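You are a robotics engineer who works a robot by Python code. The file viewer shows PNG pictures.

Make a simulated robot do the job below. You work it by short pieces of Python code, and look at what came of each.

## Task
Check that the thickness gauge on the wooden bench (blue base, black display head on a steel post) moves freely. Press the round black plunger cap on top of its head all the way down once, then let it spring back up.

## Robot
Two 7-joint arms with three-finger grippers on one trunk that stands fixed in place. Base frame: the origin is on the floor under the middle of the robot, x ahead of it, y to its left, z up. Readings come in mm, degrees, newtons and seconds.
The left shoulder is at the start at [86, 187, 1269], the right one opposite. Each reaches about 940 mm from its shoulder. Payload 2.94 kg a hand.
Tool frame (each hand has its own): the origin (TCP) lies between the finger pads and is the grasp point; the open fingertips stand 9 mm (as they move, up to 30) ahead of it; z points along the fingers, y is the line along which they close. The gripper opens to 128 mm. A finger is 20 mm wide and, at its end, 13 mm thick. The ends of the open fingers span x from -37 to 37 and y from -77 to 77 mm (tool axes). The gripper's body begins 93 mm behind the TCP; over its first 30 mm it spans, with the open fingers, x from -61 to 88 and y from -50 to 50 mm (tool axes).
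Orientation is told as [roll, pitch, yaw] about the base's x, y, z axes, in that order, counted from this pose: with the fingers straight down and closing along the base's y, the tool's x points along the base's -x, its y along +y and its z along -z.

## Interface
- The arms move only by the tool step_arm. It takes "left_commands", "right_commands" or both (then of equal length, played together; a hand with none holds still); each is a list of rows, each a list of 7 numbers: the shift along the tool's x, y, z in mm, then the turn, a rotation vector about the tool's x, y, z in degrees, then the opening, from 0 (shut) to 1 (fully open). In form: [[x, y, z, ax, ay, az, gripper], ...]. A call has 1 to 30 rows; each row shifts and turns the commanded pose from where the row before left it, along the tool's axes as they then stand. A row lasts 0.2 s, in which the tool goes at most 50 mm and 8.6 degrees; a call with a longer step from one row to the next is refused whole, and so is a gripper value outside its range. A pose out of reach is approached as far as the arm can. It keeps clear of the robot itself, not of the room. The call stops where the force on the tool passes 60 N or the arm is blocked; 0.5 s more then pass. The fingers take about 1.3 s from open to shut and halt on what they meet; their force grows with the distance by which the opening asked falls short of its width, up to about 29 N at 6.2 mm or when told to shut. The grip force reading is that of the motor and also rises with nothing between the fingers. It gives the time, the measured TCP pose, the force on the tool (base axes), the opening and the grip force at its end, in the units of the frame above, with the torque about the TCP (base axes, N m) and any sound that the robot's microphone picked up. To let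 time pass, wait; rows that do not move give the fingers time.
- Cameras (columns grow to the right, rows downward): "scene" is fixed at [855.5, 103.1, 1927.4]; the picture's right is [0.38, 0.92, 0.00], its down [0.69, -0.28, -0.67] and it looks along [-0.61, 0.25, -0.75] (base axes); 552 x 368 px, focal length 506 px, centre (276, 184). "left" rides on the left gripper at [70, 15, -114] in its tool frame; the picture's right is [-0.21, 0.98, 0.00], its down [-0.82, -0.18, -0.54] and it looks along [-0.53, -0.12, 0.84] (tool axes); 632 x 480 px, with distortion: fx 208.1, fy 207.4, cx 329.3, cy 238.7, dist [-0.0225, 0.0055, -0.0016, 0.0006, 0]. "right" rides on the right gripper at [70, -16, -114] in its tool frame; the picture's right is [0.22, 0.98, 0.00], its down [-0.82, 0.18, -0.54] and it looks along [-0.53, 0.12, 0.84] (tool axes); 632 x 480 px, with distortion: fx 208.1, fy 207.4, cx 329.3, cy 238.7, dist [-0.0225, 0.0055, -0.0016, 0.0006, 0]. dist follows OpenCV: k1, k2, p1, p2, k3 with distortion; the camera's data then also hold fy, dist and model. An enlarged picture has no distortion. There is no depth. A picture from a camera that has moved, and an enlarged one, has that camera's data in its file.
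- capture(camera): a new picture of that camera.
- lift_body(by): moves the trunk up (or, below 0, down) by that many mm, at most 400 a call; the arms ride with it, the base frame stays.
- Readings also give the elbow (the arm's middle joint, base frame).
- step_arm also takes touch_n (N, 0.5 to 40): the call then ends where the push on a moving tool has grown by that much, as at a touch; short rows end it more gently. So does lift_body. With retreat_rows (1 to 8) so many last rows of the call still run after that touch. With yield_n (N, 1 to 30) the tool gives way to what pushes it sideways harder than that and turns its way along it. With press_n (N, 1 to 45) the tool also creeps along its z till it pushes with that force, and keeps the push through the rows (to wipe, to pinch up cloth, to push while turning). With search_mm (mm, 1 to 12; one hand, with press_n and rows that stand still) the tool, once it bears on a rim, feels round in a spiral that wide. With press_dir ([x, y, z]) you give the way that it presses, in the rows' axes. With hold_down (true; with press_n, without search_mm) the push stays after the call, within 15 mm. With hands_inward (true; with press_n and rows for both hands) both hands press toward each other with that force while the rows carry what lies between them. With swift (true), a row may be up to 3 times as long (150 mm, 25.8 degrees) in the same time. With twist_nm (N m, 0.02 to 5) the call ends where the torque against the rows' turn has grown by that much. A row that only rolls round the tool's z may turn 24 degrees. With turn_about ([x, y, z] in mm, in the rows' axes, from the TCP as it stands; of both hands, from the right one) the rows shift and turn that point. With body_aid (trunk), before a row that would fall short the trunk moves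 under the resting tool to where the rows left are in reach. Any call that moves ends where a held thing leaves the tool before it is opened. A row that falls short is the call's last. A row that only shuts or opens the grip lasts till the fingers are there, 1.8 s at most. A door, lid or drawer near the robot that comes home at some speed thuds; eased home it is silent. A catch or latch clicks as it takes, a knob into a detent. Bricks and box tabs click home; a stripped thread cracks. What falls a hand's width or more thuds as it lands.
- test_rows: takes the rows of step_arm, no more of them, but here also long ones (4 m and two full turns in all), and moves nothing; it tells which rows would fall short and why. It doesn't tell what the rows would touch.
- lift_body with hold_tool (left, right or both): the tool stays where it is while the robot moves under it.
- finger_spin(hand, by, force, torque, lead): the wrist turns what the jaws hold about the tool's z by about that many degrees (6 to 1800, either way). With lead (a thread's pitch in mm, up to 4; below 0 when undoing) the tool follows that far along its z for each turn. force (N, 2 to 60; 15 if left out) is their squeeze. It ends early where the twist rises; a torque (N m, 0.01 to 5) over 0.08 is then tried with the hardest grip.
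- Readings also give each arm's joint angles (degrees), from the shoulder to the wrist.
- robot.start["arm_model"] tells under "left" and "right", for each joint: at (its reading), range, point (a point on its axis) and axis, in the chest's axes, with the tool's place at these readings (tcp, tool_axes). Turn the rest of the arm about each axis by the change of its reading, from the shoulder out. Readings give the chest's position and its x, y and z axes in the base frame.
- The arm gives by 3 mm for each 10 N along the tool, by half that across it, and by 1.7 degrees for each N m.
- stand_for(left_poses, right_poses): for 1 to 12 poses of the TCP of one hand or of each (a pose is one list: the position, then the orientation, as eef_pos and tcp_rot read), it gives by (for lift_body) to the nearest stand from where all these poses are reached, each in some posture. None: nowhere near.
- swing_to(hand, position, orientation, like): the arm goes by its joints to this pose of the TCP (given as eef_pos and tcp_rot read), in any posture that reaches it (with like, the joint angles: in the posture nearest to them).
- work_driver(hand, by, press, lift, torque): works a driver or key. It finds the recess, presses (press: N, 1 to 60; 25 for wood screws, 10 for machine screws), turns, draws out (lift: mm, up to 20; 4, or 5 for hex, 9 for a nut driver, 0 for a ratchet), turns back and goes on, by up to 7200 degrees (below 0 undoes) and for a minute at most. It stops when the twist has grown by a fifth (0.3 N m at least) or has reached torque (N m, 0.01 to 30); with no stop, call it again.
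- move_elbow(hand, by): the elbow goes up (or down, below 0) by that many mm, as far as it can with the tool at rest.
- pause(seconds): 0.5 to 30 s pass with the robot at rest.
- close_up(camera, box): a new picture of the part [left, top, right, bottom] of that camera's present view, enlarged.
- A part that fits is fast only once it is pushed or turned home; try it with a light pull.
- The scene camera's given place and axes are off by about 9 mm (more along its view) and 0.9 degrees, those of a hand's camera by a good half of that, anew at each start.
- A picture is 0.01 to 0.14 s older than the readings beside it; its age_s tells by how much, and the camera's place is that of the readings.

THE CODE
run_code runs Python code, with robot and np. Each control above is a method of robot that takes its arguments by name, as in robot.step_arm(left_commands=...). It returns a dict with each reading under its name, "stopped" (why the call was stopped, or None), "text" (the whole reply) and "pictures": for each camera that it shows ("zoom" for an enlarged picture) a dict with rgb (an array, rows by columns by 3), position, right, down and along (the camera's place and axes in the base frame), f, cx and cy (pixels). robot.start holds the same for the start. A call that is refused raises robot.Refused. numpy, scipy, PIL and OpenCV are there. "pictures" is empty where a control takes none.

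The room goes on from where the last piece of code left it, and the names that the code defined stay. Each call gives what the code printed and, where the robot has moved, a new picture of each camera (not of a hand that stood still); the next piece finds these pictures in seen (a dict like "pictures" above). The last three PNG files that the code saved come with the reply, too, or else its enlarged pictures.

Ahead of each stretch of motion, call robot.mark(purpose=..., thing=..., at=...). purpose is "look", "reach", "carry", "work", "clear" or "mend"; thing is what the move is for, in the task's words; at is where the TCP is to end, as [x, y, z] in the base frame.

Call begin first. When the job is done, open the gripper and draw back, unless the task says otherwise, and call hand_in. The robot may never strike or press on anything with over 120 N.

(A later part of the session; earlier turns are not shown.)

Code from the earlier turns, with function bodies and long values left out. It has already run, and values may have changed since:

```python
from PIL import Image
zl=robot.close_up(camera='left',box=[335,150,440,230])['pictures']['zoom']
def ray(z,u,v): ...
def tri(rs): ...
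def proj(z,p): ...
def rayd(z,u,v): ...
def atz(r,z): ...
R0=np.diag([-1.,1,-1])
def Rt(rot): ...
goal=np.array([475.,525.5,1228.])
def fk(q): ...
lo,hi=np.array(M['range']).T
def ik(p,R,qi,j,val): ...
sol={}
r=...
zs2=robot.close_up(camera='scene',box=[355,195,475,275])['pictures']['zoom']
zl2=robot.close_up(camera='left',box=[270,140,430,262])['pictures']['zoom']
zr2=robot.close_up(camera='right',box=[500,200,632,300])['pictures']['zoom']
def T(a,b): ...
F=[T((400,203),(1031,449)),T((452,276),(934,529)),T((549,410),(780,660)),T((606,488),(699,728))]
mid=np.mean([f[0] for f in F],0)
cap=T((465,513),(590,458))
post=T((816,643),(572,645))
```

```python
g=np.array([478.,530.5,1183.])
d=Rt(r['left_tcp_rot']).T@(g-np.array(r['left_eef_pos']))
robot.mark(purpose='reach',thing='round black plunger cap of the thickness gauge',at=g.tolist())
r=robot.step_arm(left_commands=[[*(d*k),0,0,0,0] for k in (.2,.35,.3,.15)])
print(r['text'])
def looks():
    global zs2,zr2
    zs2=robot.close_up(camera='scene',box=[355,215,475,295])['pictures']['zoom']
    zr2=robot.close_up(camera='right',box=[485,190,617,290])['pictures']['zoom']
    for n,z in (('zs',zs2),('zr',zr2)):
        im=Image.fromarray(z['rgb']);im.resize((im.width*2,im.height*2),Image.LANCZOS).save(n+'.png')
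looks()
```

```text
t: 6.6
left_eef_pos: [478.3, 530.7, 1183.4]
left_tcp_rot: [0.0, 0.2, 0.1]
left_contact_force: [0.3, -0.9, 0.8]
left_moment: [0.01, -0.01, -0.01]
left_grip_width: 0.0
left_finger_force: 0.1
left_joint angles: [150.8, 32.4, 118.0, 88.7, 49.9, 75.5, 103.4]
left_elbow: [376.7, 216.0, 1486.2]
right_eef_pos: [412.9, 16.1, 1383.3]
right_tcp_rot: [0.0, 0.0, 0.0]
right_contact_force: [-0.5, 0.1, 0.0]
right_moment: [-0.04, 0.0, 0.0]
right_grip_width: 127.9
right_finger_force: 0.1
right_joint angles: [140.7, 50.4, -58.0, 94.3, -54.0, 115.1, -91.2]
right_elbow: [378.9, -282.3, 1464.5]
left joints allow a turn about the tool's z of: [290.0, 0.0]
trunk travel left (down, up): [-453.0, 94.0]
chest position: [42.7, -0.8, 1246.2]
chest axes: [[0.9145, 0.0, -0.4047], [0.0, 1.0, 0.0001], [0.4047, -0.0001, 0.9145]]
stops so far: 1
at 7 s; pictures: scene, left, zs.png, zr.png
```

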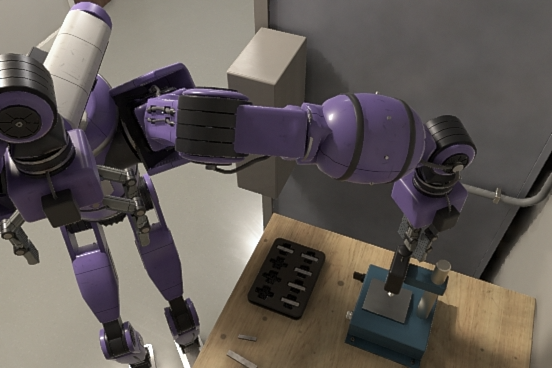

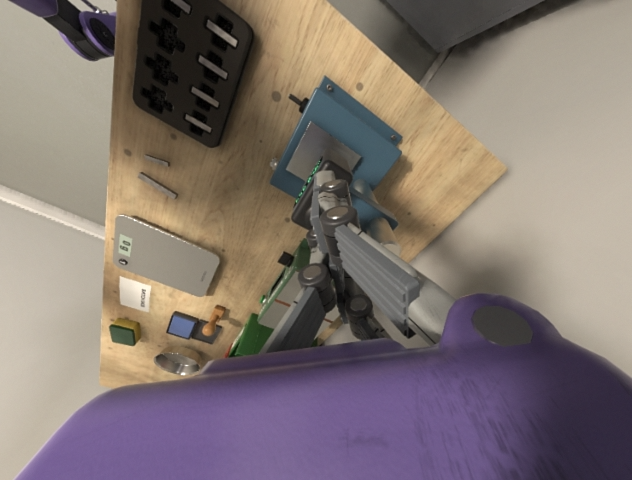

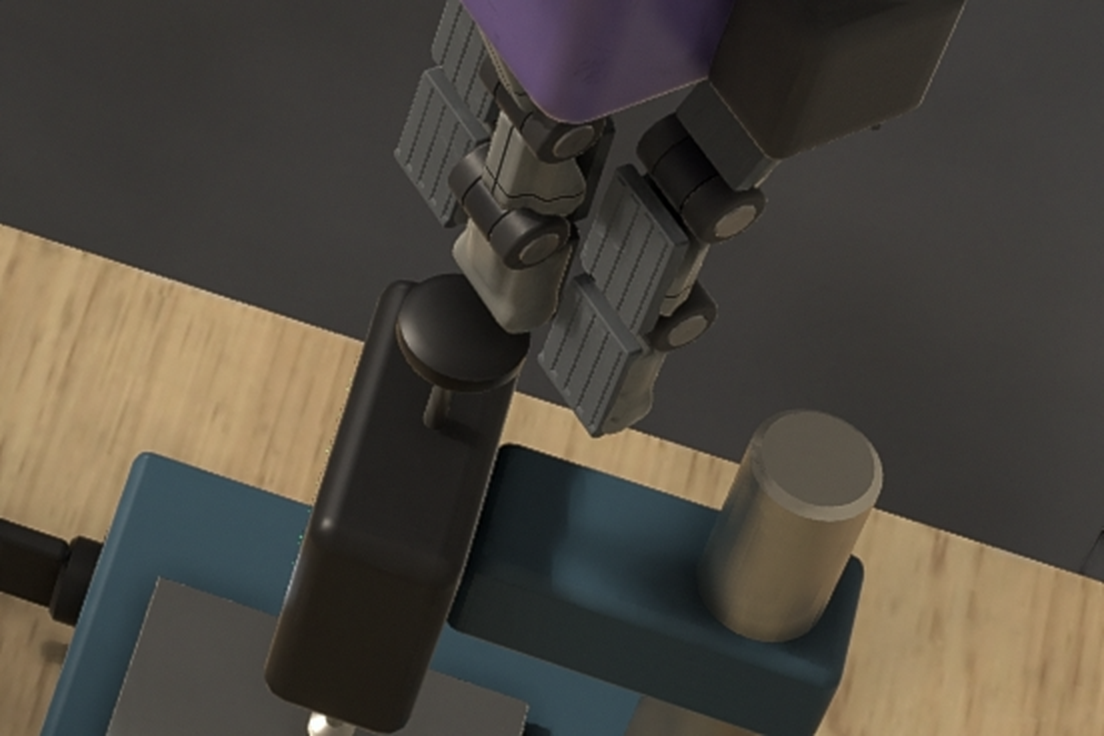

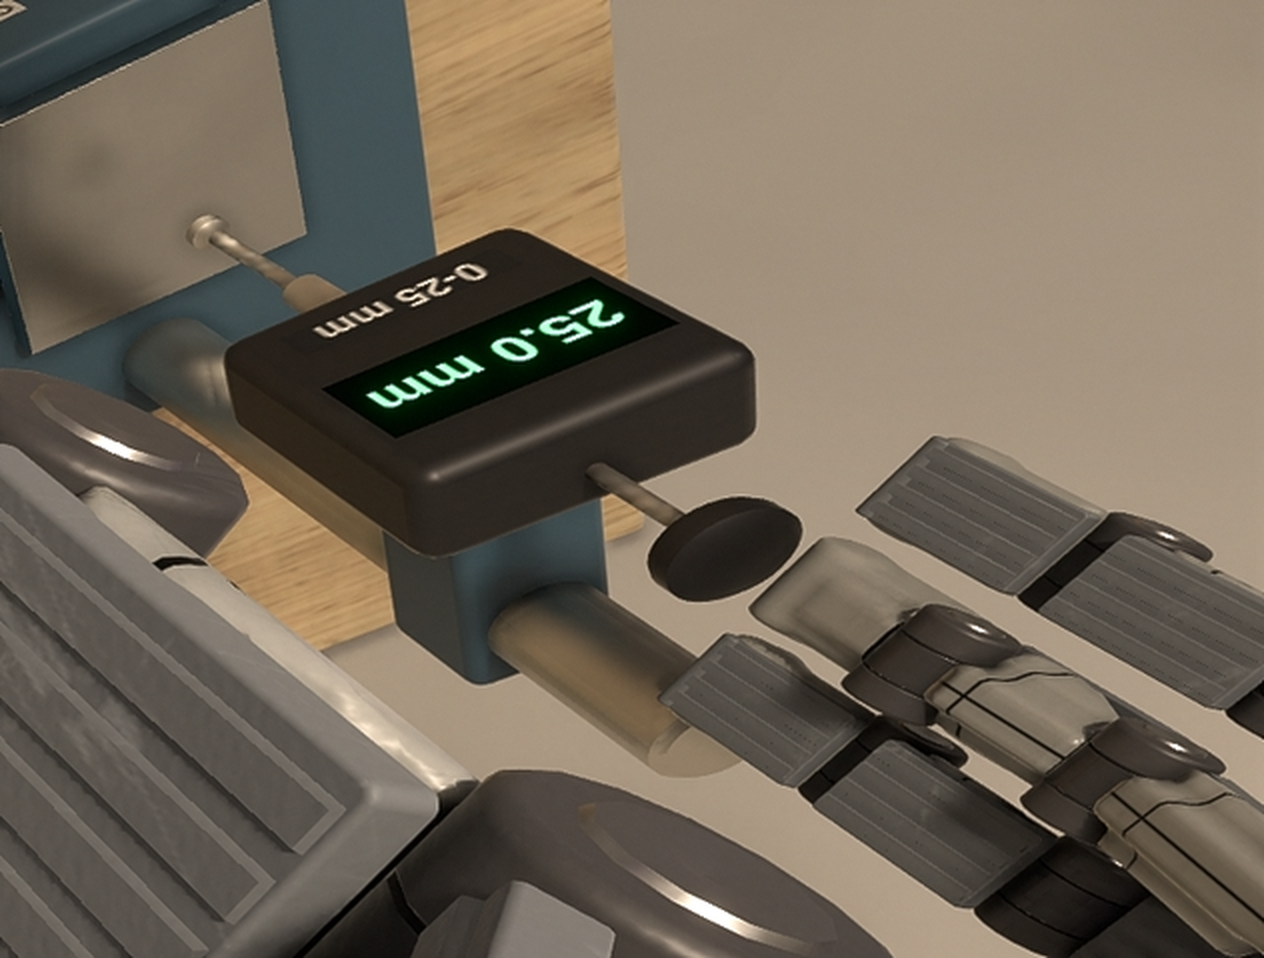

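```python
robot.mark(purpose='work',thing='round black plunger cap of the thickness gauge',at=[478.3,530.7,1151.5])
dn=Rt(r['left_tcp_rot']).T@np.array([0,0,-1.])
r=robot.step_arm(left_commands=[[*(dn*k),0,0,0,0] for k in [4]*6+[3,2]+[1.5]*6],touch_n=10)
print(r['text']);looks()
```

```text
t: 7.4
left_eef_pos: [478.1, 530.8, 1183.6]
left_tcp_rot: [0.0, 0.1, 0.1]
left_contact_force: [-0.8, 0.3, 0.2]
left_moment: [0.03, -0.03, 0.02]
left_grip_width: 0.0
left_finger_force: 0.1
left_joint angles: [150.8, 32.4, 117.9, 88.8, 49.9, 75.5, 103.4]
left_elbow: [376.7, 216.0, 1486.2]
right_eef_pos: [412.8, 16.2, 1383.5]
right_tcp_rot: [0.0, 0.0, 0.0]
right_contact_force: [0.0, 0.5, -0.4]
right_moment: [-0.01, 0.06, 0.01]
right_grip_width: 127.9
right_finger_force: 0.1
right_joint angles: [140.7, 50.4, -58.0, 94.3, -54.0, 115.1, -91.2]
right_elbow: [378.9, -282.3, 1464.5]
left joints allow a turn about the tool's z of: [290.0, 0.0]
trunk travel left (down, up): [-454.0, 93.0]
chest position: [42.6, -0.7, 1246.2]
chest axes: [[0.9145, 0.0, -0.4046], [0.0, 1.0, 0.0], [0.4046, 0.0, 0.9145]]
stops so far: 2
stopped in row 1 (left hand): the arm was blocked (arm near the robot's body); the commanded pose is now the measured one
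at 7 s; pictures: scene, zs.png, zr.png
```

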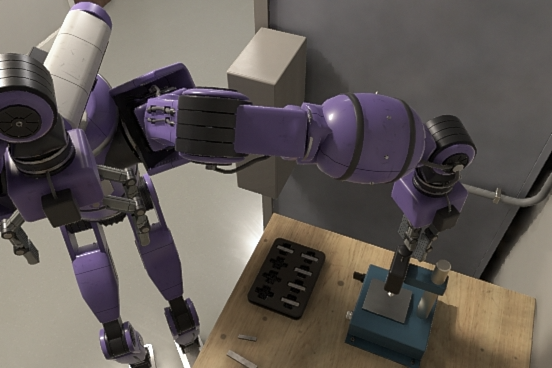

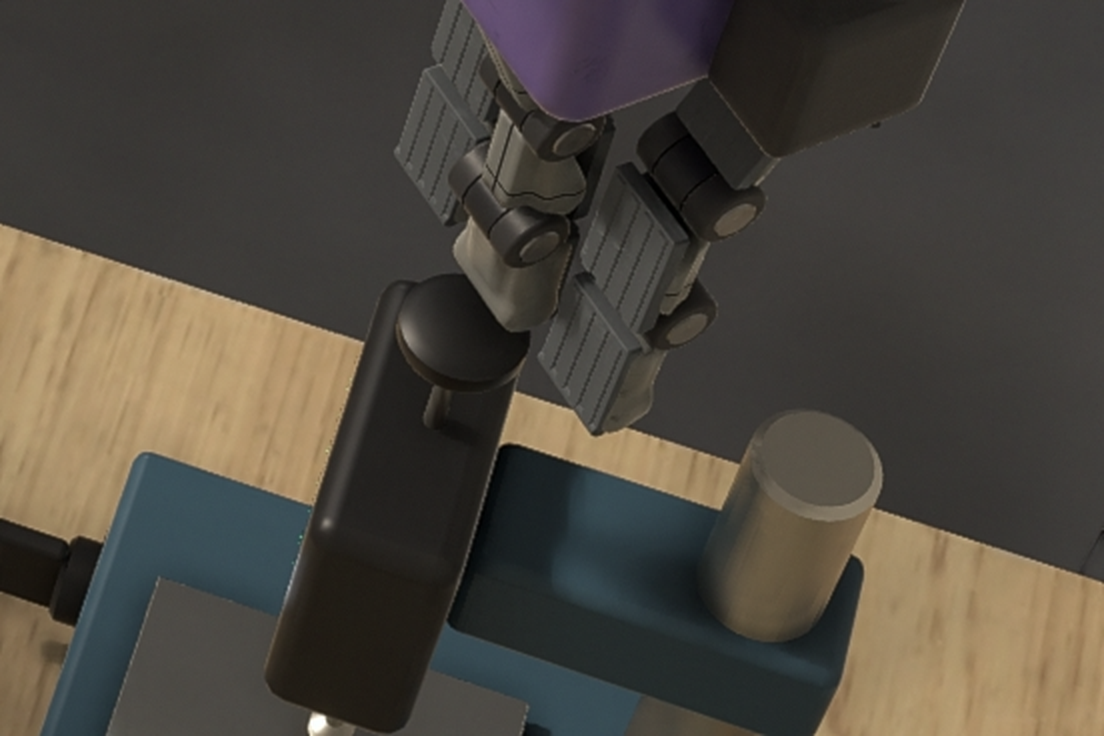

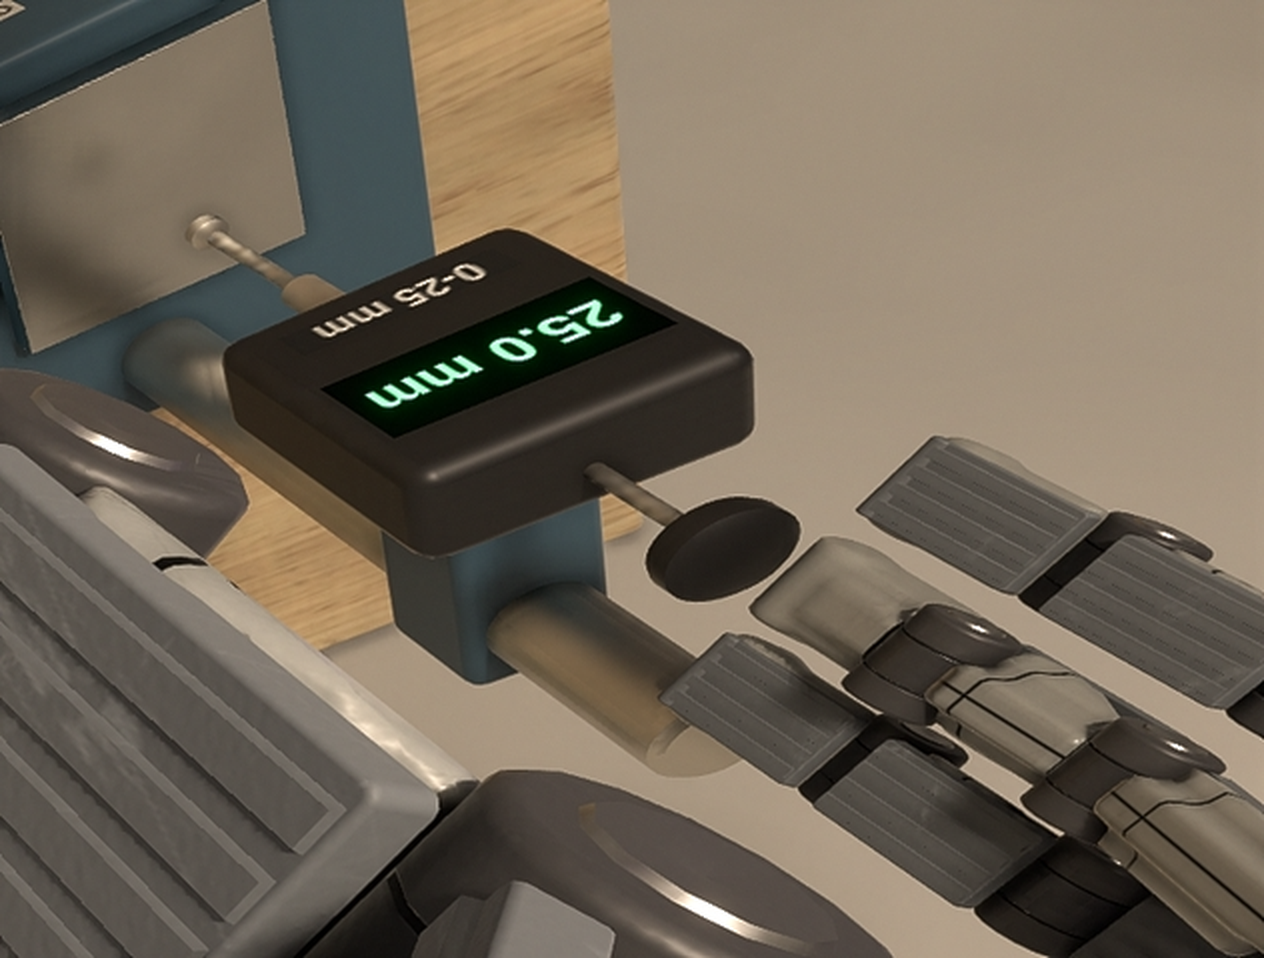

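```python
for rows in ([[*(dn*k),0,0,0,0] for k in [4]*6+[3,2]+[1.5]*6],[[0,0,36,0,0,0,0]],[[0,0,80,0,0,0,0]],[[0,0,-60,0,0,0,0]]):
    t=robot.test_rows(left_commands=rows);print(t)
z=robot.close_up(camera='scene',box=[40,40,280,200])['pictures']['zoom'];Image.fromarray(z['rgb']).resize((1104,736),Image.LANCZOS).save('a.png')
print(robot.stand_for(left_poses=[[478,530.7,1183,0,0,0],[478,530.7,1148,0,0,0]])['text'])
Cp=np.array(r['chest position']);Ca=np.array(r['chest axes']).T
for zz in (1183.6,1148):
    qi=np.array(r['left_joint angles'])
    for v in range(130,70,-10):
        qi,c=ik(np.array([478,530.7,zz]),R0,qi,2,v)
        print(zz,v,qi,round(c,2),fk(qi)[2][3])
```

```text
{'stopped': None, 'text': 'every row is in reach', 'every row is in reach': '', 'pictures': {}}
{'stopped': None, 'text': 'every row is in reach', 'every row is in reach': '', 'pictures': {}}
{'stopped': None, 'text': 'every row is in reach', 'every row is in reach': '', 'pictures': {}}
{'stopped': None, 'text': 'every row is in reach', 'every row is in reach': '', 'pictures': {}}
by: 0.0
1183.6 130 [163.1  40.4 130.   88.5  31.   65.3 116.1] 0.0 [ 324.6  253.5 1537.9]
1183.6 120 [153.2  33.5 120.   88.9  46.9  73.5 105.2] 0.0 [ 369.8  220.  1496.8]
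1183.6 110 [143.2  28.7 110.   89.1  59.5  83.2  97.8] 0.0 [ 405.9  201.9 1445.7]
1183.6 100 [133.3  25.9 100.   89.3  70.   93.6  92.8] 0.0 [ 432.1  197.9 1389.6]
1183.6 90 [123.3  24.9  90.   89.4  79.7 104.5  89.9] 0.0 [ 448.   206.8 1331.9]
1183.6 80 [113.9  25.7  80.6  89.3  88.7 115.   88.7] 0.2 [ 453.5  225.8 1278.9]
1148 130 [158.4  39.3 130.   90.9  37.   62.7 111.7] 0.0 [ 345.9  249.7 1518.1]
1148 120 [148.3  32.1 120.   91.3  52.8  72.1 101.4] 0.0 [ 389.1  216.5 1471.1]
1148 110 [138.2  27.2 110.   91.6  65.   82.8  94.8] 0.0 [ 421.5  199.3 1415.3]
1148 100 [128.1  24.4 100.   91.7  75.3  93.8  90.8] 0.0 [ 442.9  196.5 1355.7]
1148 90 [117.9  23.4  90.   91.8  84.7 105.1  88.8] 0.0 [ 453.6  206.5 1295.7]
1148 80 [109.2  24.1  81.3  91.8  93.1 115.   88.6] 0.87 [ 454.1  224.7 1245.4]
at 10 s; pictures: scene, a.png
```

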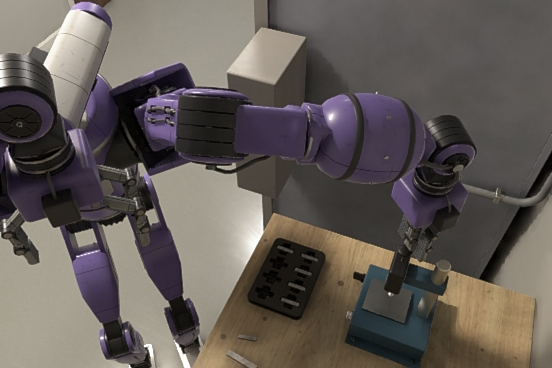

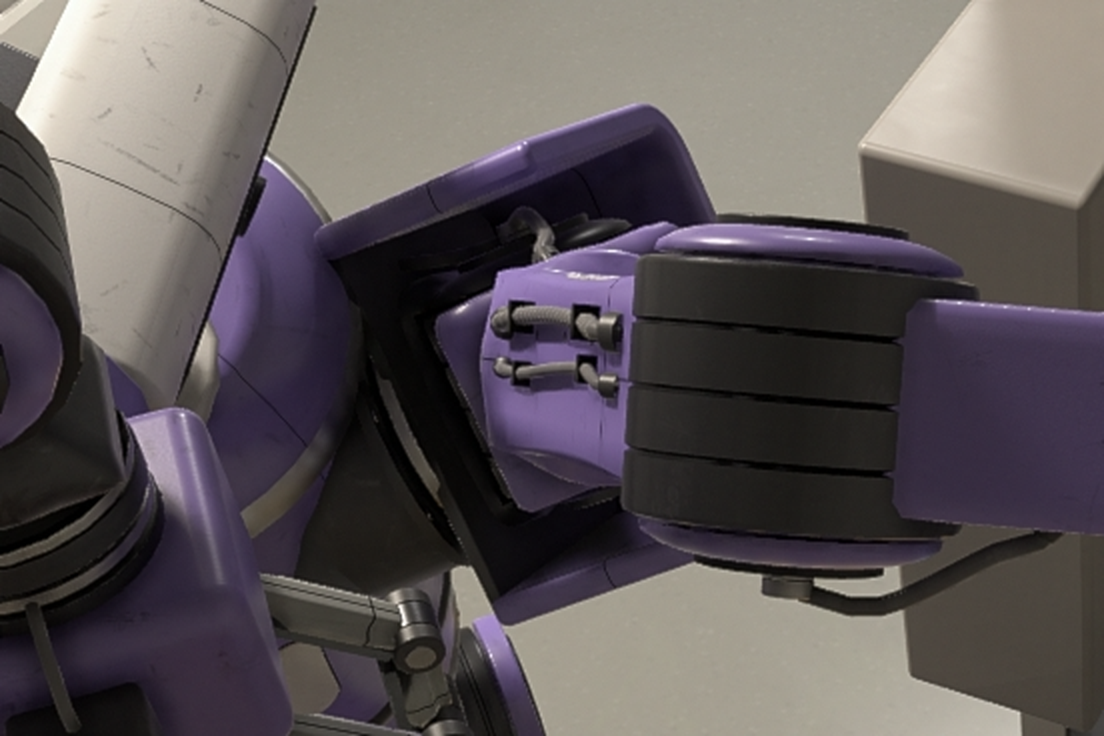

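```python
robot.mark(purpose='work',thing='round black plunger cap of the thickness gauge',at=[478.1,530.8,1151.5])
try:
    r=robot.lift_body(by=-35,touch_n=10)
    print(r['text'])
except robot.Refused as e: print('refused',e)
looks()
```

```text
t: 10.8
left_eef_pos: [478.1, 530.8, 1183.2]
left_tcp_rot: [0.0, 0.1, 0.1]
left_contact_force: [0.5, -0.4, 0.0]
left_moment: [0.0, -0.02, 0.02]
left_grip_width: 0.0
left_finger_force: 0.0
left_joint angles: [150.7, 32.4, 117.9, 88.8, 50.0, 75.5, 103.4]
left_elbow: [376.7, 216.0, 1486.2]
right_eef_pos: [413.8, 15.6, 1383.8]
right_tcp_rot: [0.0, 0.0, 0.0]
right_contact_force: [0.1, 0.2, -0.2]
right_moment: [0.0, 0.01, 0.02]
right_grip_width: 127.9
right_finger_force: 0.0
right_joint angles: [140.6, 50.4, -58.0, 94.4, -54.0, 115.0, -91.1]
right_elbow: [380.5, -281.0, 1464.4]
trunk travel left (down, up): [-454.0, 93.0]
chest position: [42.6, -0.7, 1246.2]
chest axes: [[0.9145, 0.0, -0.4046], [0.0, 1.0, 0.0], [0.4046, 0.0, 0.9145]]
stops so far: 3
stopped: the arm was blocked (arm near the robot's body); the commanded pose is now the measured one
at 11 s; pictures: scene, zs.png, zr.png
```

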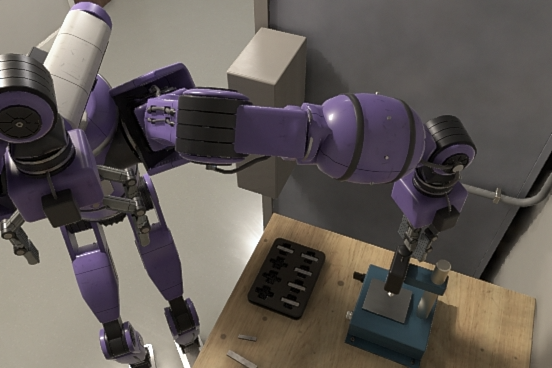

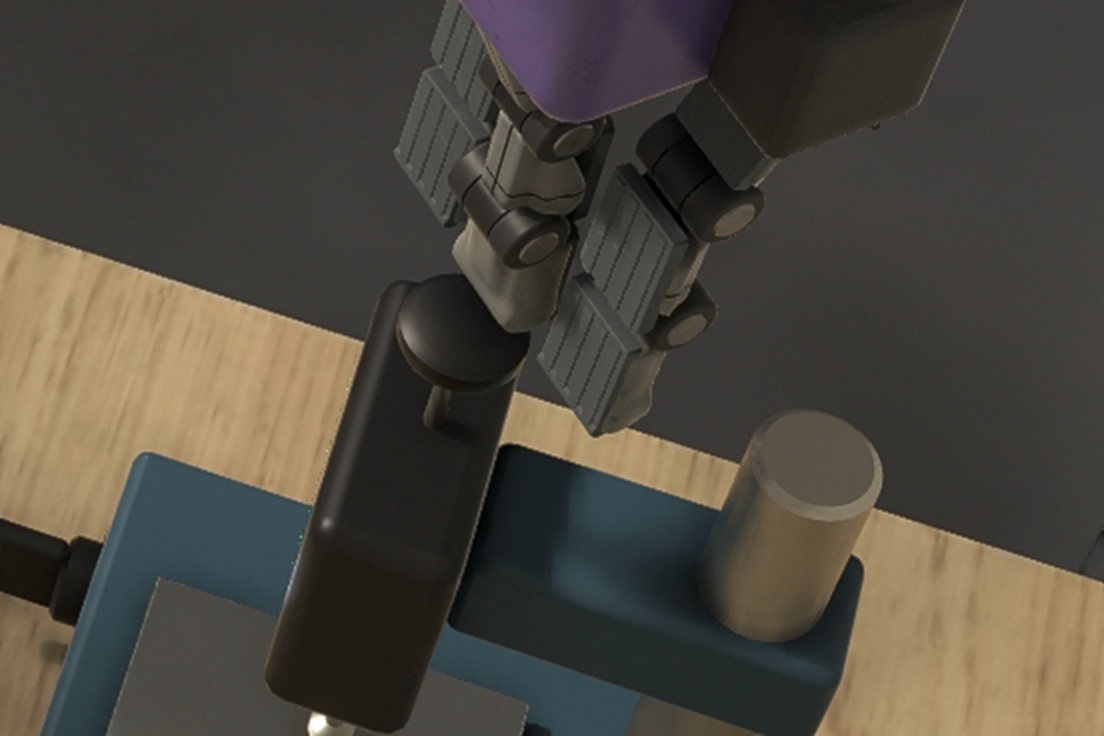

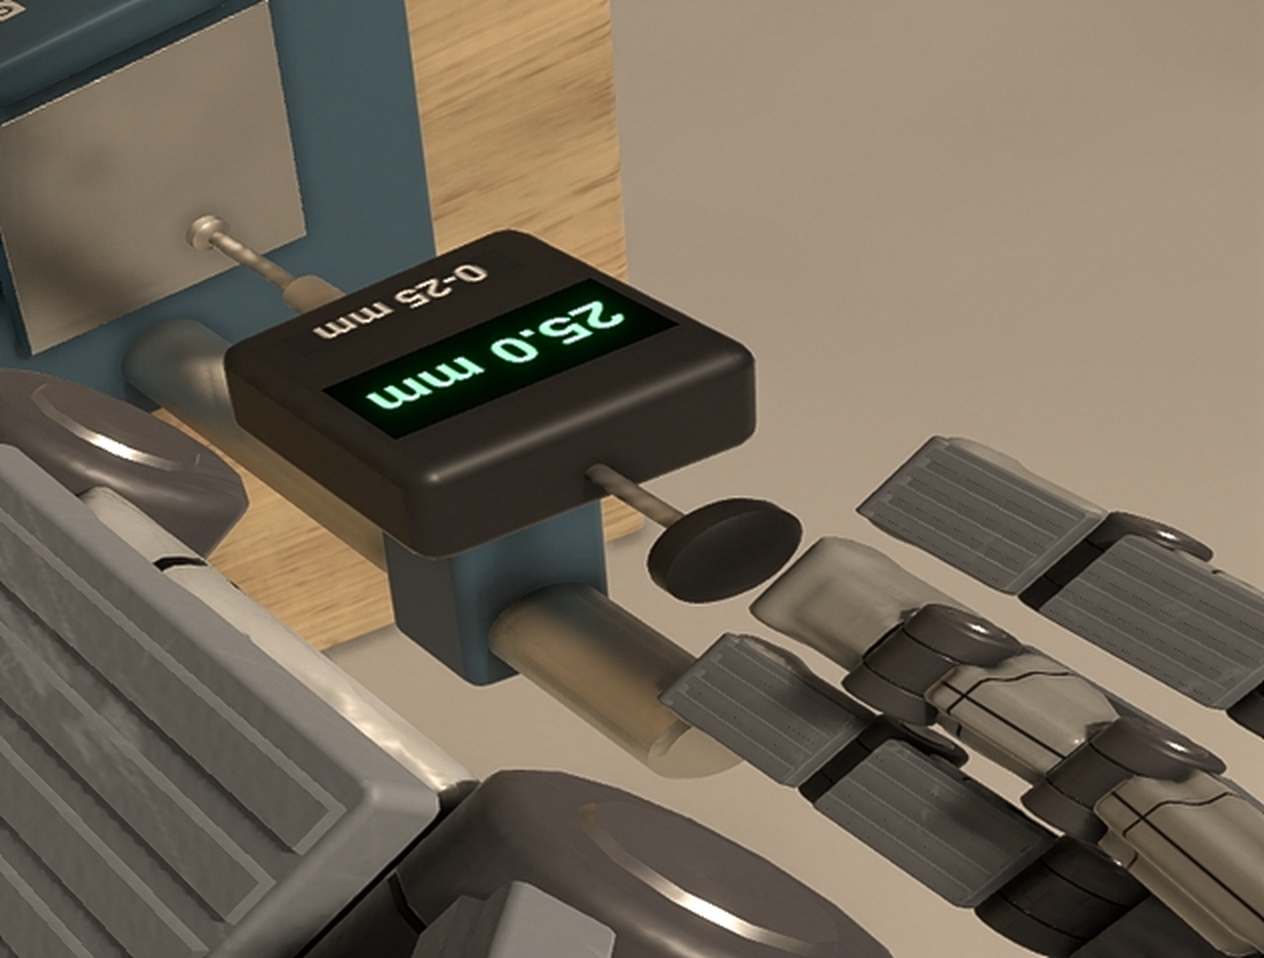

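```python
z=robot.close_up(camera='scene',box=[60,55,210,185])['pictures']['zoom']
g_=(255*(z['rgb']/255.)**0.55).astype(np.uint8);im=Image.fromarray(g_);im.resize((im.width*2,im.height*2),Image.LANCZOS).save('a.png')
z=robot.close_up(camera='scene',box=[330,60,520,230])['pictures']['zoom']
g_=(255*(z['rgb']/255.)**0.65).astype(np.uint8);im=Image.fromarray(g_);im.resize((im.width*2,im.height*2),Image.LANCZOS).save('b.png')
for rows in ([[0,0,0,0,0,0,0]],[[0,0,200,0,0,0,0]],[[0,0,350,0,0,0,0]],[[0,0,0,0,0,-20,0]],[[0,0,0,0,0,-5,0]],[[0,0,0,0,0,20,0]]):
    print(rows,robot.test_rows(left_commands=rows)['text'])
for rows in ([[0,0,0,0,0,0,1]],[[0,0,30,0,0,0,1]],[[0,-60,0,0,0,0,1]]):
    print(rows,robot.test_rows(right_commands=rows)['text'])
```

```text
[[0, 0, 0, 0, 0, 0, 0]] every row is in reach
[[0, 0, 200, 0, 0, 0, 0]] left hand would fall short: row 1 (row 1: the arm would meet the robot's body; short by 26.0 mm and 0.0 degrees; another posture of the arm reaches the last pose; with body_aid the robot looks for a place from which the rows are in reach)
[[0, 0, 350, 0, 0, 0, 0]] left hand would fall short: row 1 (row 1: the arm would meet the robot's body; short by 176.0 mm and 0.0 degrees; another posture of the arm reaches the last pose; with body_aid the robot looks for a place from which the rows are in reach)
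[[0, 0, 0, 0, 0, -20, 0]] every row is in reach
[[0, 0, 0, 0, 0, -5, 0]] every row is in reach
[[0, 0, 0, 0, 0, 20, 0]] every row is in reach
[[0, 0, 0, 0, 0, 0, 1]] every row is in reach
[[0, 0, 30, 0, 0, 0, 1]] every row is in reach
[[0, -60, 0, 0, 0, 0, 1]] every row is in reach
at 14 s; pictures: scene, a.png, b.png
```

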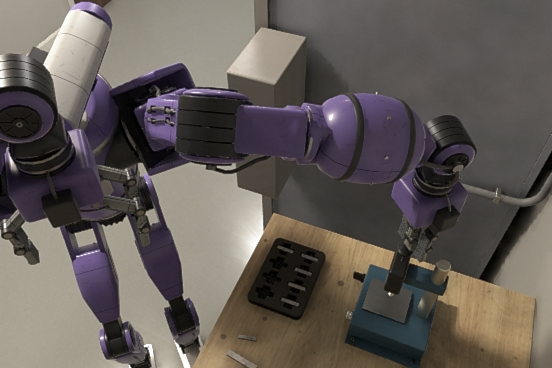

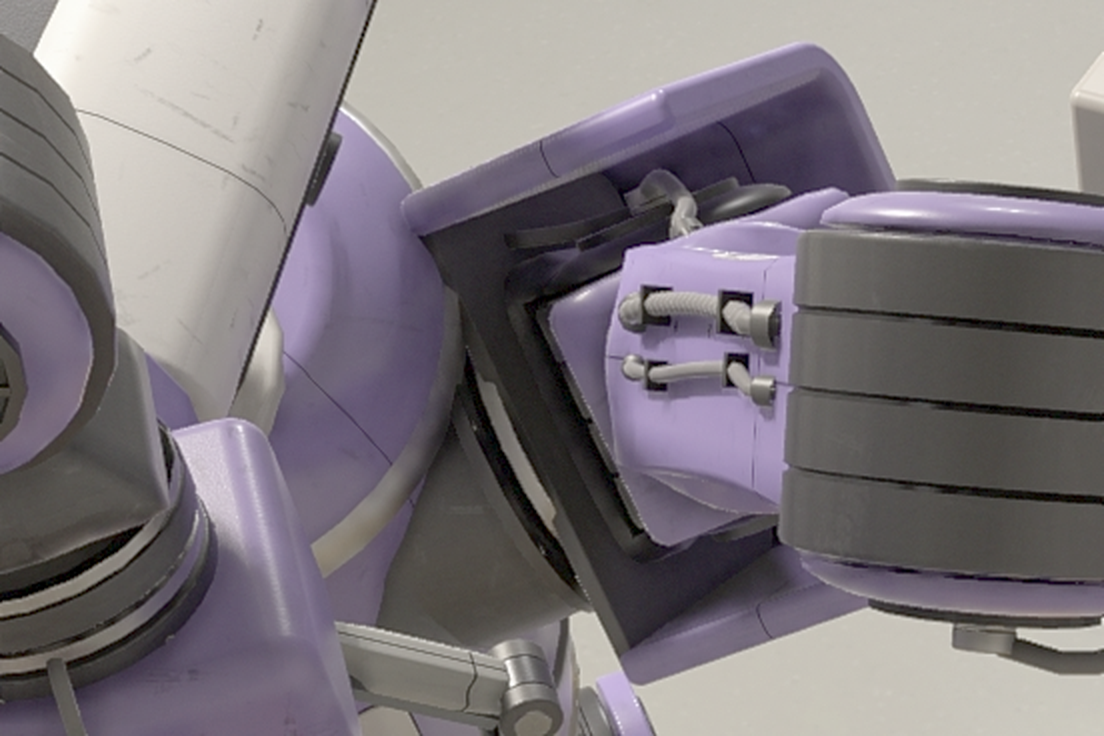

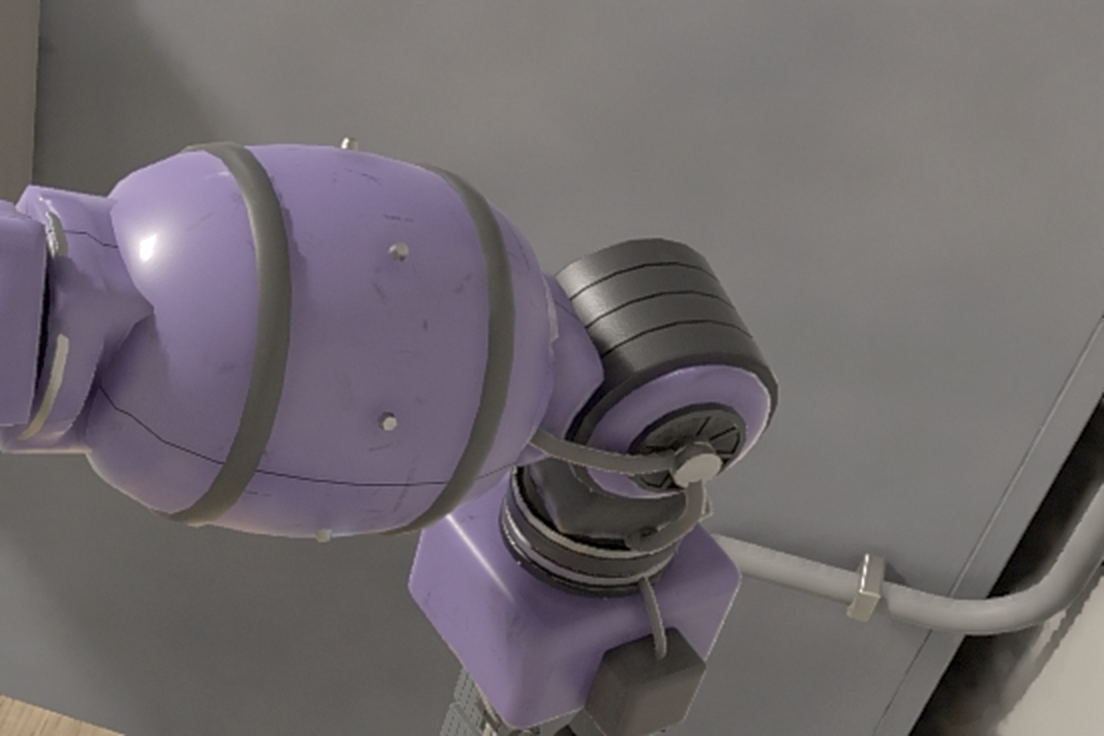

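```python
for rows in ([[0,200,0,0,0,0,1]],[[200,0,0,0,0,0,1]],[[0,0,-100,0,0,0,1]],[[0,0,200,0,0,0,1]]):
    print('R',rows,robot.test_rows(right_commands=rows)['text'])
for rows in ([[0,-200,0,0,0,0,0]],[[0,200,0,0,0,0,0]],[[200,0,0,0,0,0,0]],[[-200,0,0,0,0,0,0]],[[0,0,-200,0,0,0,0]]):
    print('L',rows,robot.test_rows(left_commands=rows)['text'])
rng=np.random.default_rng(0);S=[]
for v in (-110,-90,-70,-50,-30,-10,10,40):
    for k in range(6):
        q,c=ik(np.array([478,530.7,1183.3]),R0,lo+(hi-lo)*rng.random(7),2,v)
        if c<.1 and not any(np.abs(q-x).max()<2 for x in S): S.append(q);print(q,fk(q)[2][3])
```

```text
R [[0, 200, 0, 0, 0, 0, 1]] right hand would fall short: row 1 (row 1: the arm would meet the other arm; short by 143.0 mm and 0.0 degrees; no clear posture reaches the last pose from here; with body_aid the robot looks for a place from which the rows are in reach)
R [[200, 0, 0, 0, 0, 0, 1]] right hand would fall short: row 1 (row 1: the arm would meet the robot's body; short by 70.0 mm and 0.0 degrees; the last pose is in reach with the trunk moved by -50.0 mm; with body_aid the robot looks for a place from which the rows are in reach)
R [[0, 0, -100, 0, 0, 0, 1]] every row is in reach
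R [[0, 0, 200, 0, 0, 0, 1]] every row is in reach
L [[0, -200, 0, 0, 0, 0, 0]] every row is in reach
L [[0, 200, 0, 0, 0, 0, 0]] left hand would fall short: row 1 (row 1: the arm would meet the robot's body; short by 31.0 mm and 0.0 degrees; another posture of the arm reaches the last pose; with body_aid the robot looks for a place from which the rows are in reach)
L [[200, 0, 0, 0, 0, 0, 0]] every row is in reach
L [[-200, 0, 0, 0, 0, 0, 0]] left hand would fall short: row 1 (row 1: the arm would meet the robot's body; short by 80.0 mm and 0.0 degrees; another posture of the arm reaches the last pose; with body_aid the robot looks for a place from which the rows are in reach)
L [[0, 0, -200, 0, 0, 0, 0]] every row is in reach
[103.3 110.1 -70.   89.2 106.3 -99.1   5.9] [ 146.3  535.  1359.5]
[ 83.4 110.  -50.   88.5 107.1 -99.3   5.9] [ 146.6  535.  1358.2]
[  45.5  108.2  -10.    86.4  106.2 -101.3    6.4] [ 148.9  537.1 1347.1]
[ 19.8 130.  -10.   84.7 130.2 -80.8  -4.7] [ 146.2  479.3 1455.2]
[ 19.8 113.1  10.   84.7 111.2 -96.4   4.5] [ 144.1  527.8 1372.6]
[ -7.9 111.4  40.   83.1 108.5 -98.4   5.1] [ 145.7  530.5 1362.6]
at 16 s; pictures: scene
```

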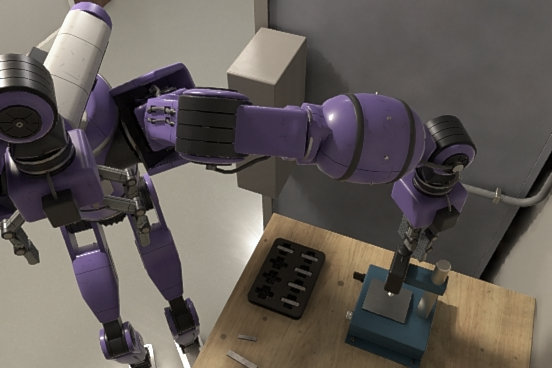

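```python
robot.mark(purpose='mend',thing='elbow room to press the plunger cap',at=[478.1,530.8,1183.2])
try:
    r=robot.move_elbow(hand='left',by=40)
    print(r['text'])
except robot.Refused as e: print('refused',e)
looks()
```

```text
t: 16.9
left_eef_pos: [478.8, 530.7, 1183.0]
left_tcp_rot: [0.0, 0.2, 0.0]
left_contact_force: [0.4, -0.4, 0.2]
left_moment: [0.0, -0.01, 0.01]
left_grip_width: 0.0
left_finger_force: 0.2
left_joint angles: [158.7, 37.4, 126.0, 88.5, 38.1, 68.4, 111.1]
left_elbow: [345.3, 239.2, 1522.5]
right_eef_pos: [413.2, 14.9, 1384.5]
right_tcp_rot: [0.0, 0.0, 0.0]
right_contact_force: [1.0, 0.1, -0.5]
right_moment: [-0.06, 0.01, 0.01]
right_grip_width: 127.9
right_finger_force: 0.0
right_joint angles: [140.6, 50.4, -58.0, 94.4, -54.0, 115.0, -91.1]
right_elbow: [380.5, -281.0, 1464.4]
trunk travel left (down, up): [-454.0, 93.0]
chest position: [43.2, -0.8, 1246.1]
chest axes: [[0.9143, 0.0001, -0.405], [0.0, 1.0, 0.0001], [0.405, -0.0001, 0.9143]]
stops so far: 3
at 17 s; pictures: scene, zs.png, zr.png
```

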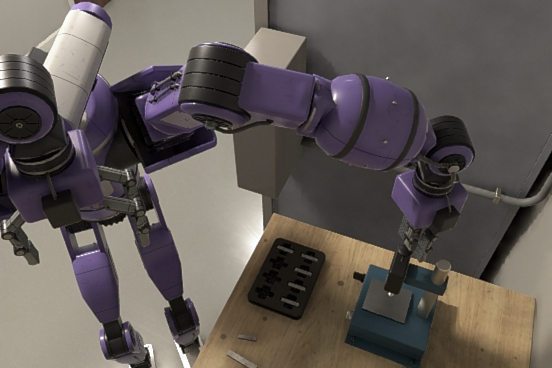

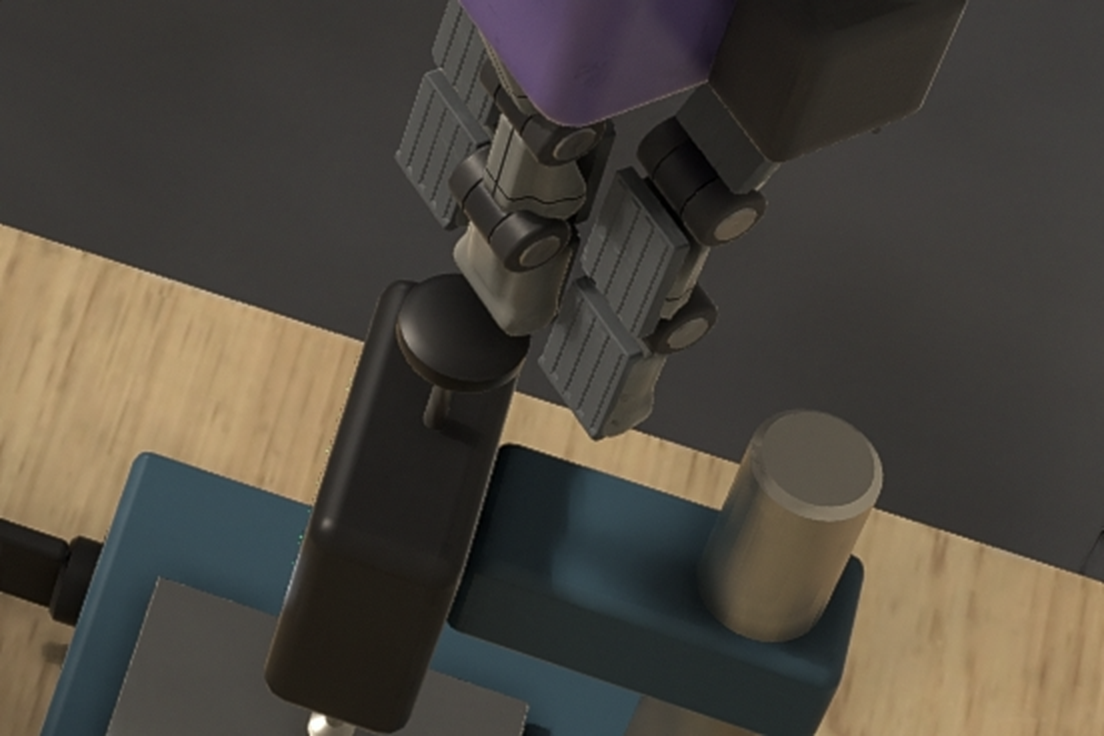

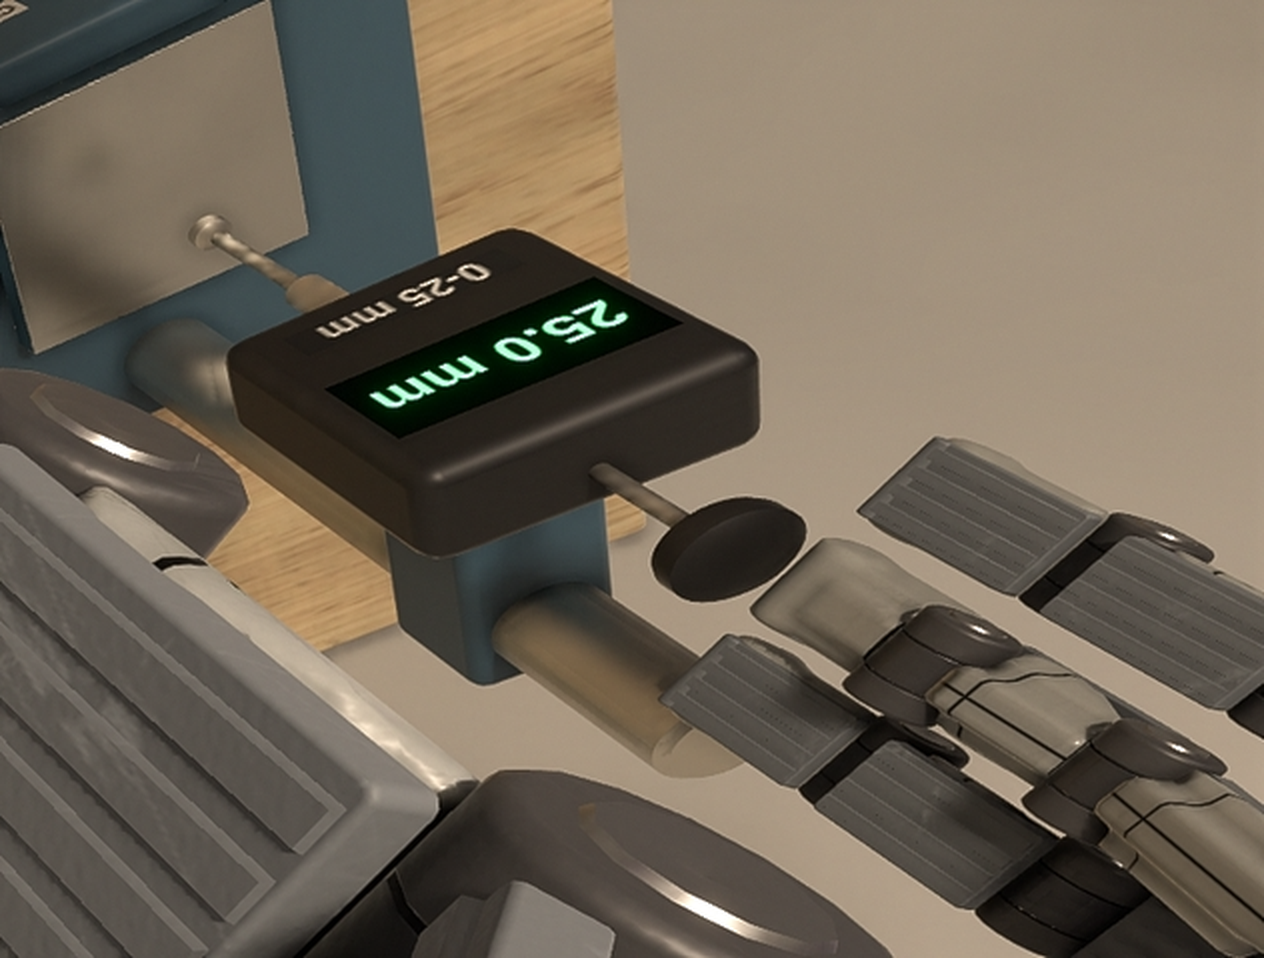

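```python
robot.mark(purpose='work',thing='round black plunger cap of the thickness gauge',at=[478.5,530.7,1151.5])
dn=Rt(r['left_tcp_rot']).T@np.array([0,0,-1.])
r=robot.step_arm(left_commands=[[*(dn*k),0,0,0,0] for k in [4]*6+[3,2]+[1.5]*5],touch_n=10)
print(r['text']);looks()
```

```text
t: 18.4
left_eef_pos: [478.1, 530.9, 1169.3]
left_tcp_rot: [0.0, 0.1, 0.1]
left_contact_force: [0.1, -0.2, 0.8]
left_moment: [-0.01, 0.0, 0.0]
left_grip_width: 0.0
left_finger_force: 0.1
left_joint angles: [156.9, 36.9, 125.8, 89.4, 40.5, 67.8, 109.5]
left_elbow: [352.1, 239.1, 1517.1]
right_eef_pos: [412.7, 14.8, 1383.6]
right_tcp_rot: [0.0, 0.0, 0.0]
right_contact_force: [0.4, 0.8, -0.2]
right_moment: [-0.03, 0.02, -0.01]
right_grip_width: 127.9
right_finger_force: 0.1
right_joint angles: [140.6, 50.4, -58.0, 94.4, -54.0, 115.0, -91.1]
right_elbow: [380.5, -281.0, 1464.4]
left joints allow a turn about the tool's z of: [300.0, 0.0]
trunk travel left (down, up): [-454.0, 93.0]
chest position: [42.5, -0.8, 1246.2]
chest axes: [[0.9146, 0.0, -0.4044], [0.0, 1.0, 0.0001], [0.4044, -0.0001, 0.9146]]
stops so far: 4
stopped in row 5 (left hand): the arm was blocked (hand on something outside); the commanded pose is now the measured one
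at 18 s; pictures: scene, left, zs.png, zr.png
```

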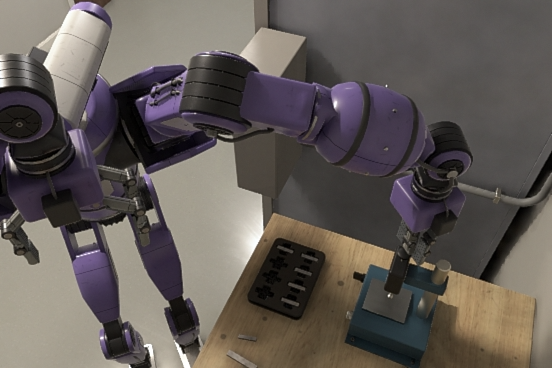

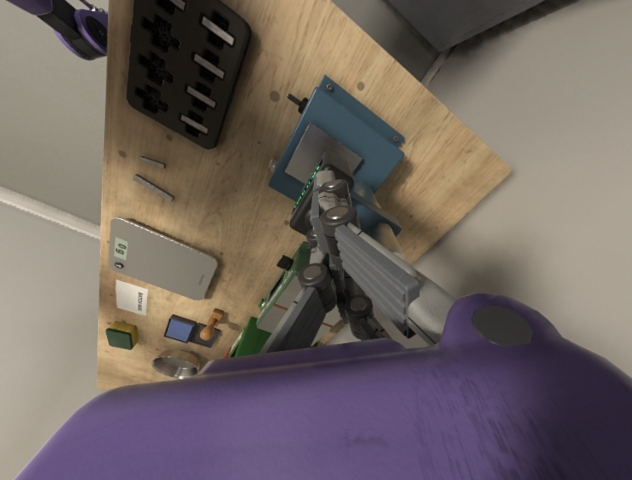

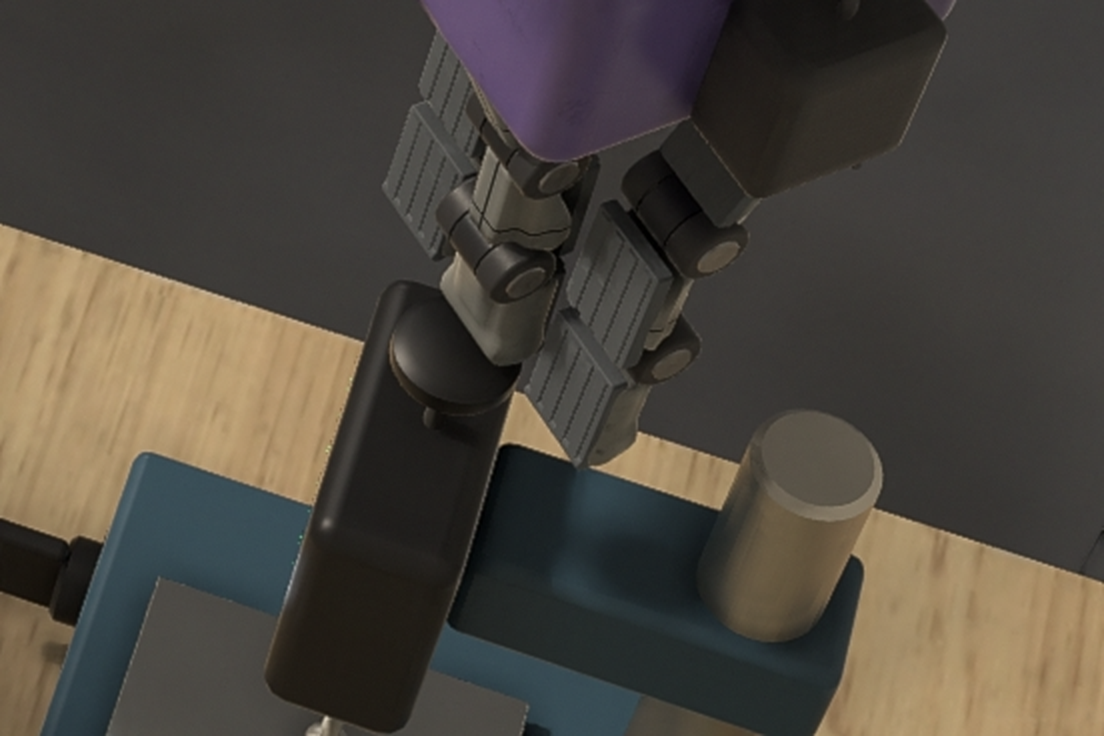

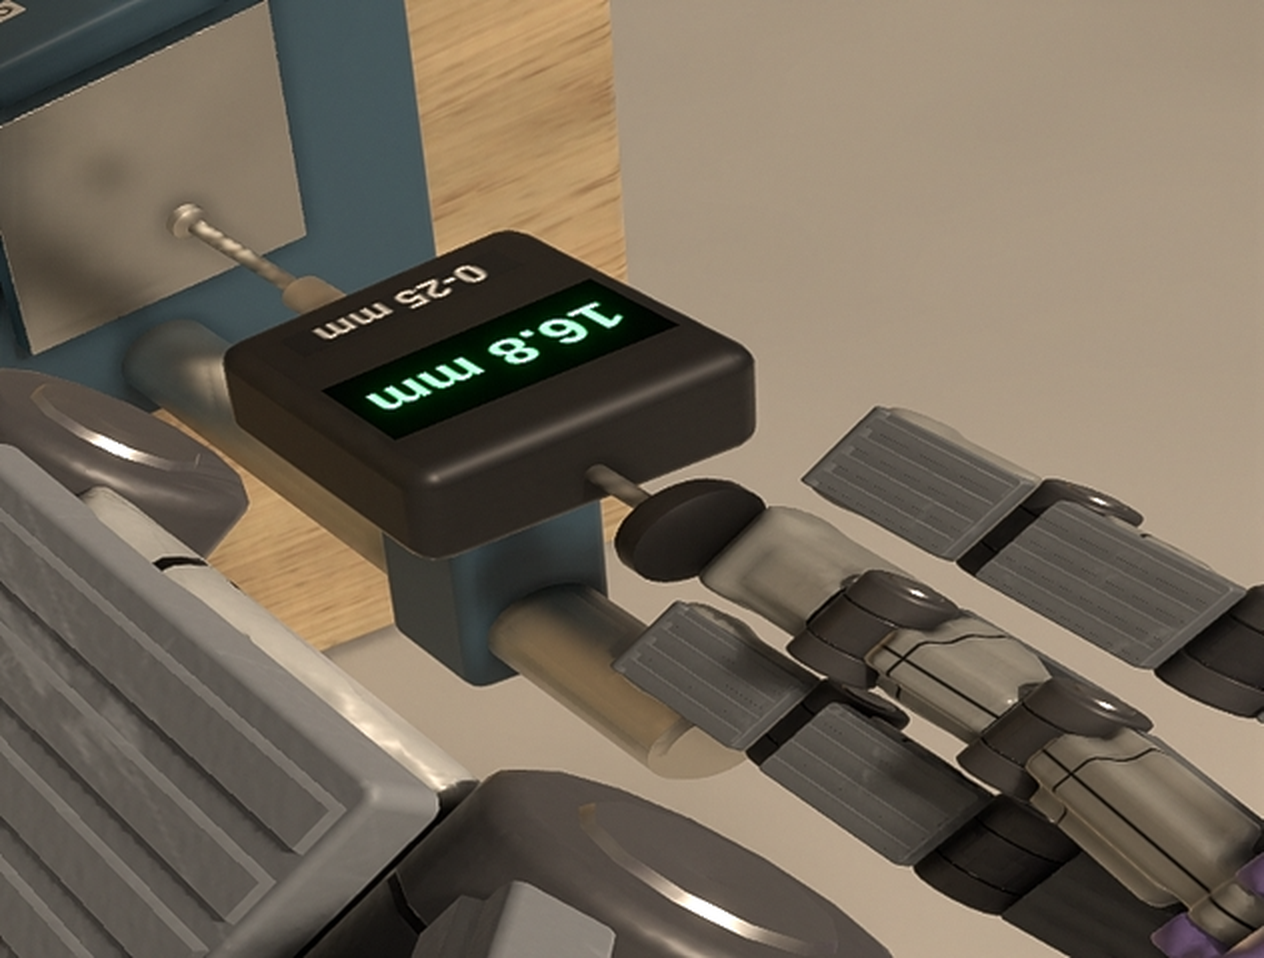

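```python
robot.mark(purpose='work',thing='round black plunger cap of the thickness gauge',at=[478.1,530.9,1152.3])
dn=Rt(r['left_tcp_rot']).T@np.array([0,0,-1.])
r=robot.step_arm(left_commands=[[*(dn*k),0,0,0,0] for k in [2,3,3,3,3,2,1.5,1.3]])
print(r['text']);looks()
```

```text
t: 20.3
left_eef_pos: [476.3, 531.8, 1152.7]
left_tcp_rot: [0.0, 0.0, 0.0]
left_contact_force: [1.1, -0.4, 4.9]
left_moment: [0.01, -0.03, -0.02]
left_grip_width: 0.0
left_finger_force: 0.0
left_joint angles: [157.1, 38.1, 127.9, 90.6, 39.6, 64.7, 109.8]
left_elbow: [352.1, 245.1, 1511.0]
right_eef_pos: [412.7, 14.4, 1383.7]
right_tcp_rot: [0.0, 0.0, 0.0]
right_contact_force: [-0.1, -0.4, -0.6]
right_moment: [0.01, 0.0, -0.02]
right_grip_width: 127.9
right_finger_force: 0.1
right_joint angles: [140.7, 50.4, -58.0, 94.3, -54.0, 115.0, -91.1]
right_elbow: [380.8, -279.1, 1461.8]
left joints allow a turn about the tool's z of: [300.0, 0.0]
trunk travel left (down, up): [-454.0, 93.0]
chest position: [42.6, -1.1, 1245.9]
chest axes: [[0.9143, 0.0001, -0.405], [0.0, 1.0, 0.0003], [0.405, -0.0003, 0.9143]]
stops so far: 4
at 20 s; pictures: scene, left, zs.png, zr.png
```

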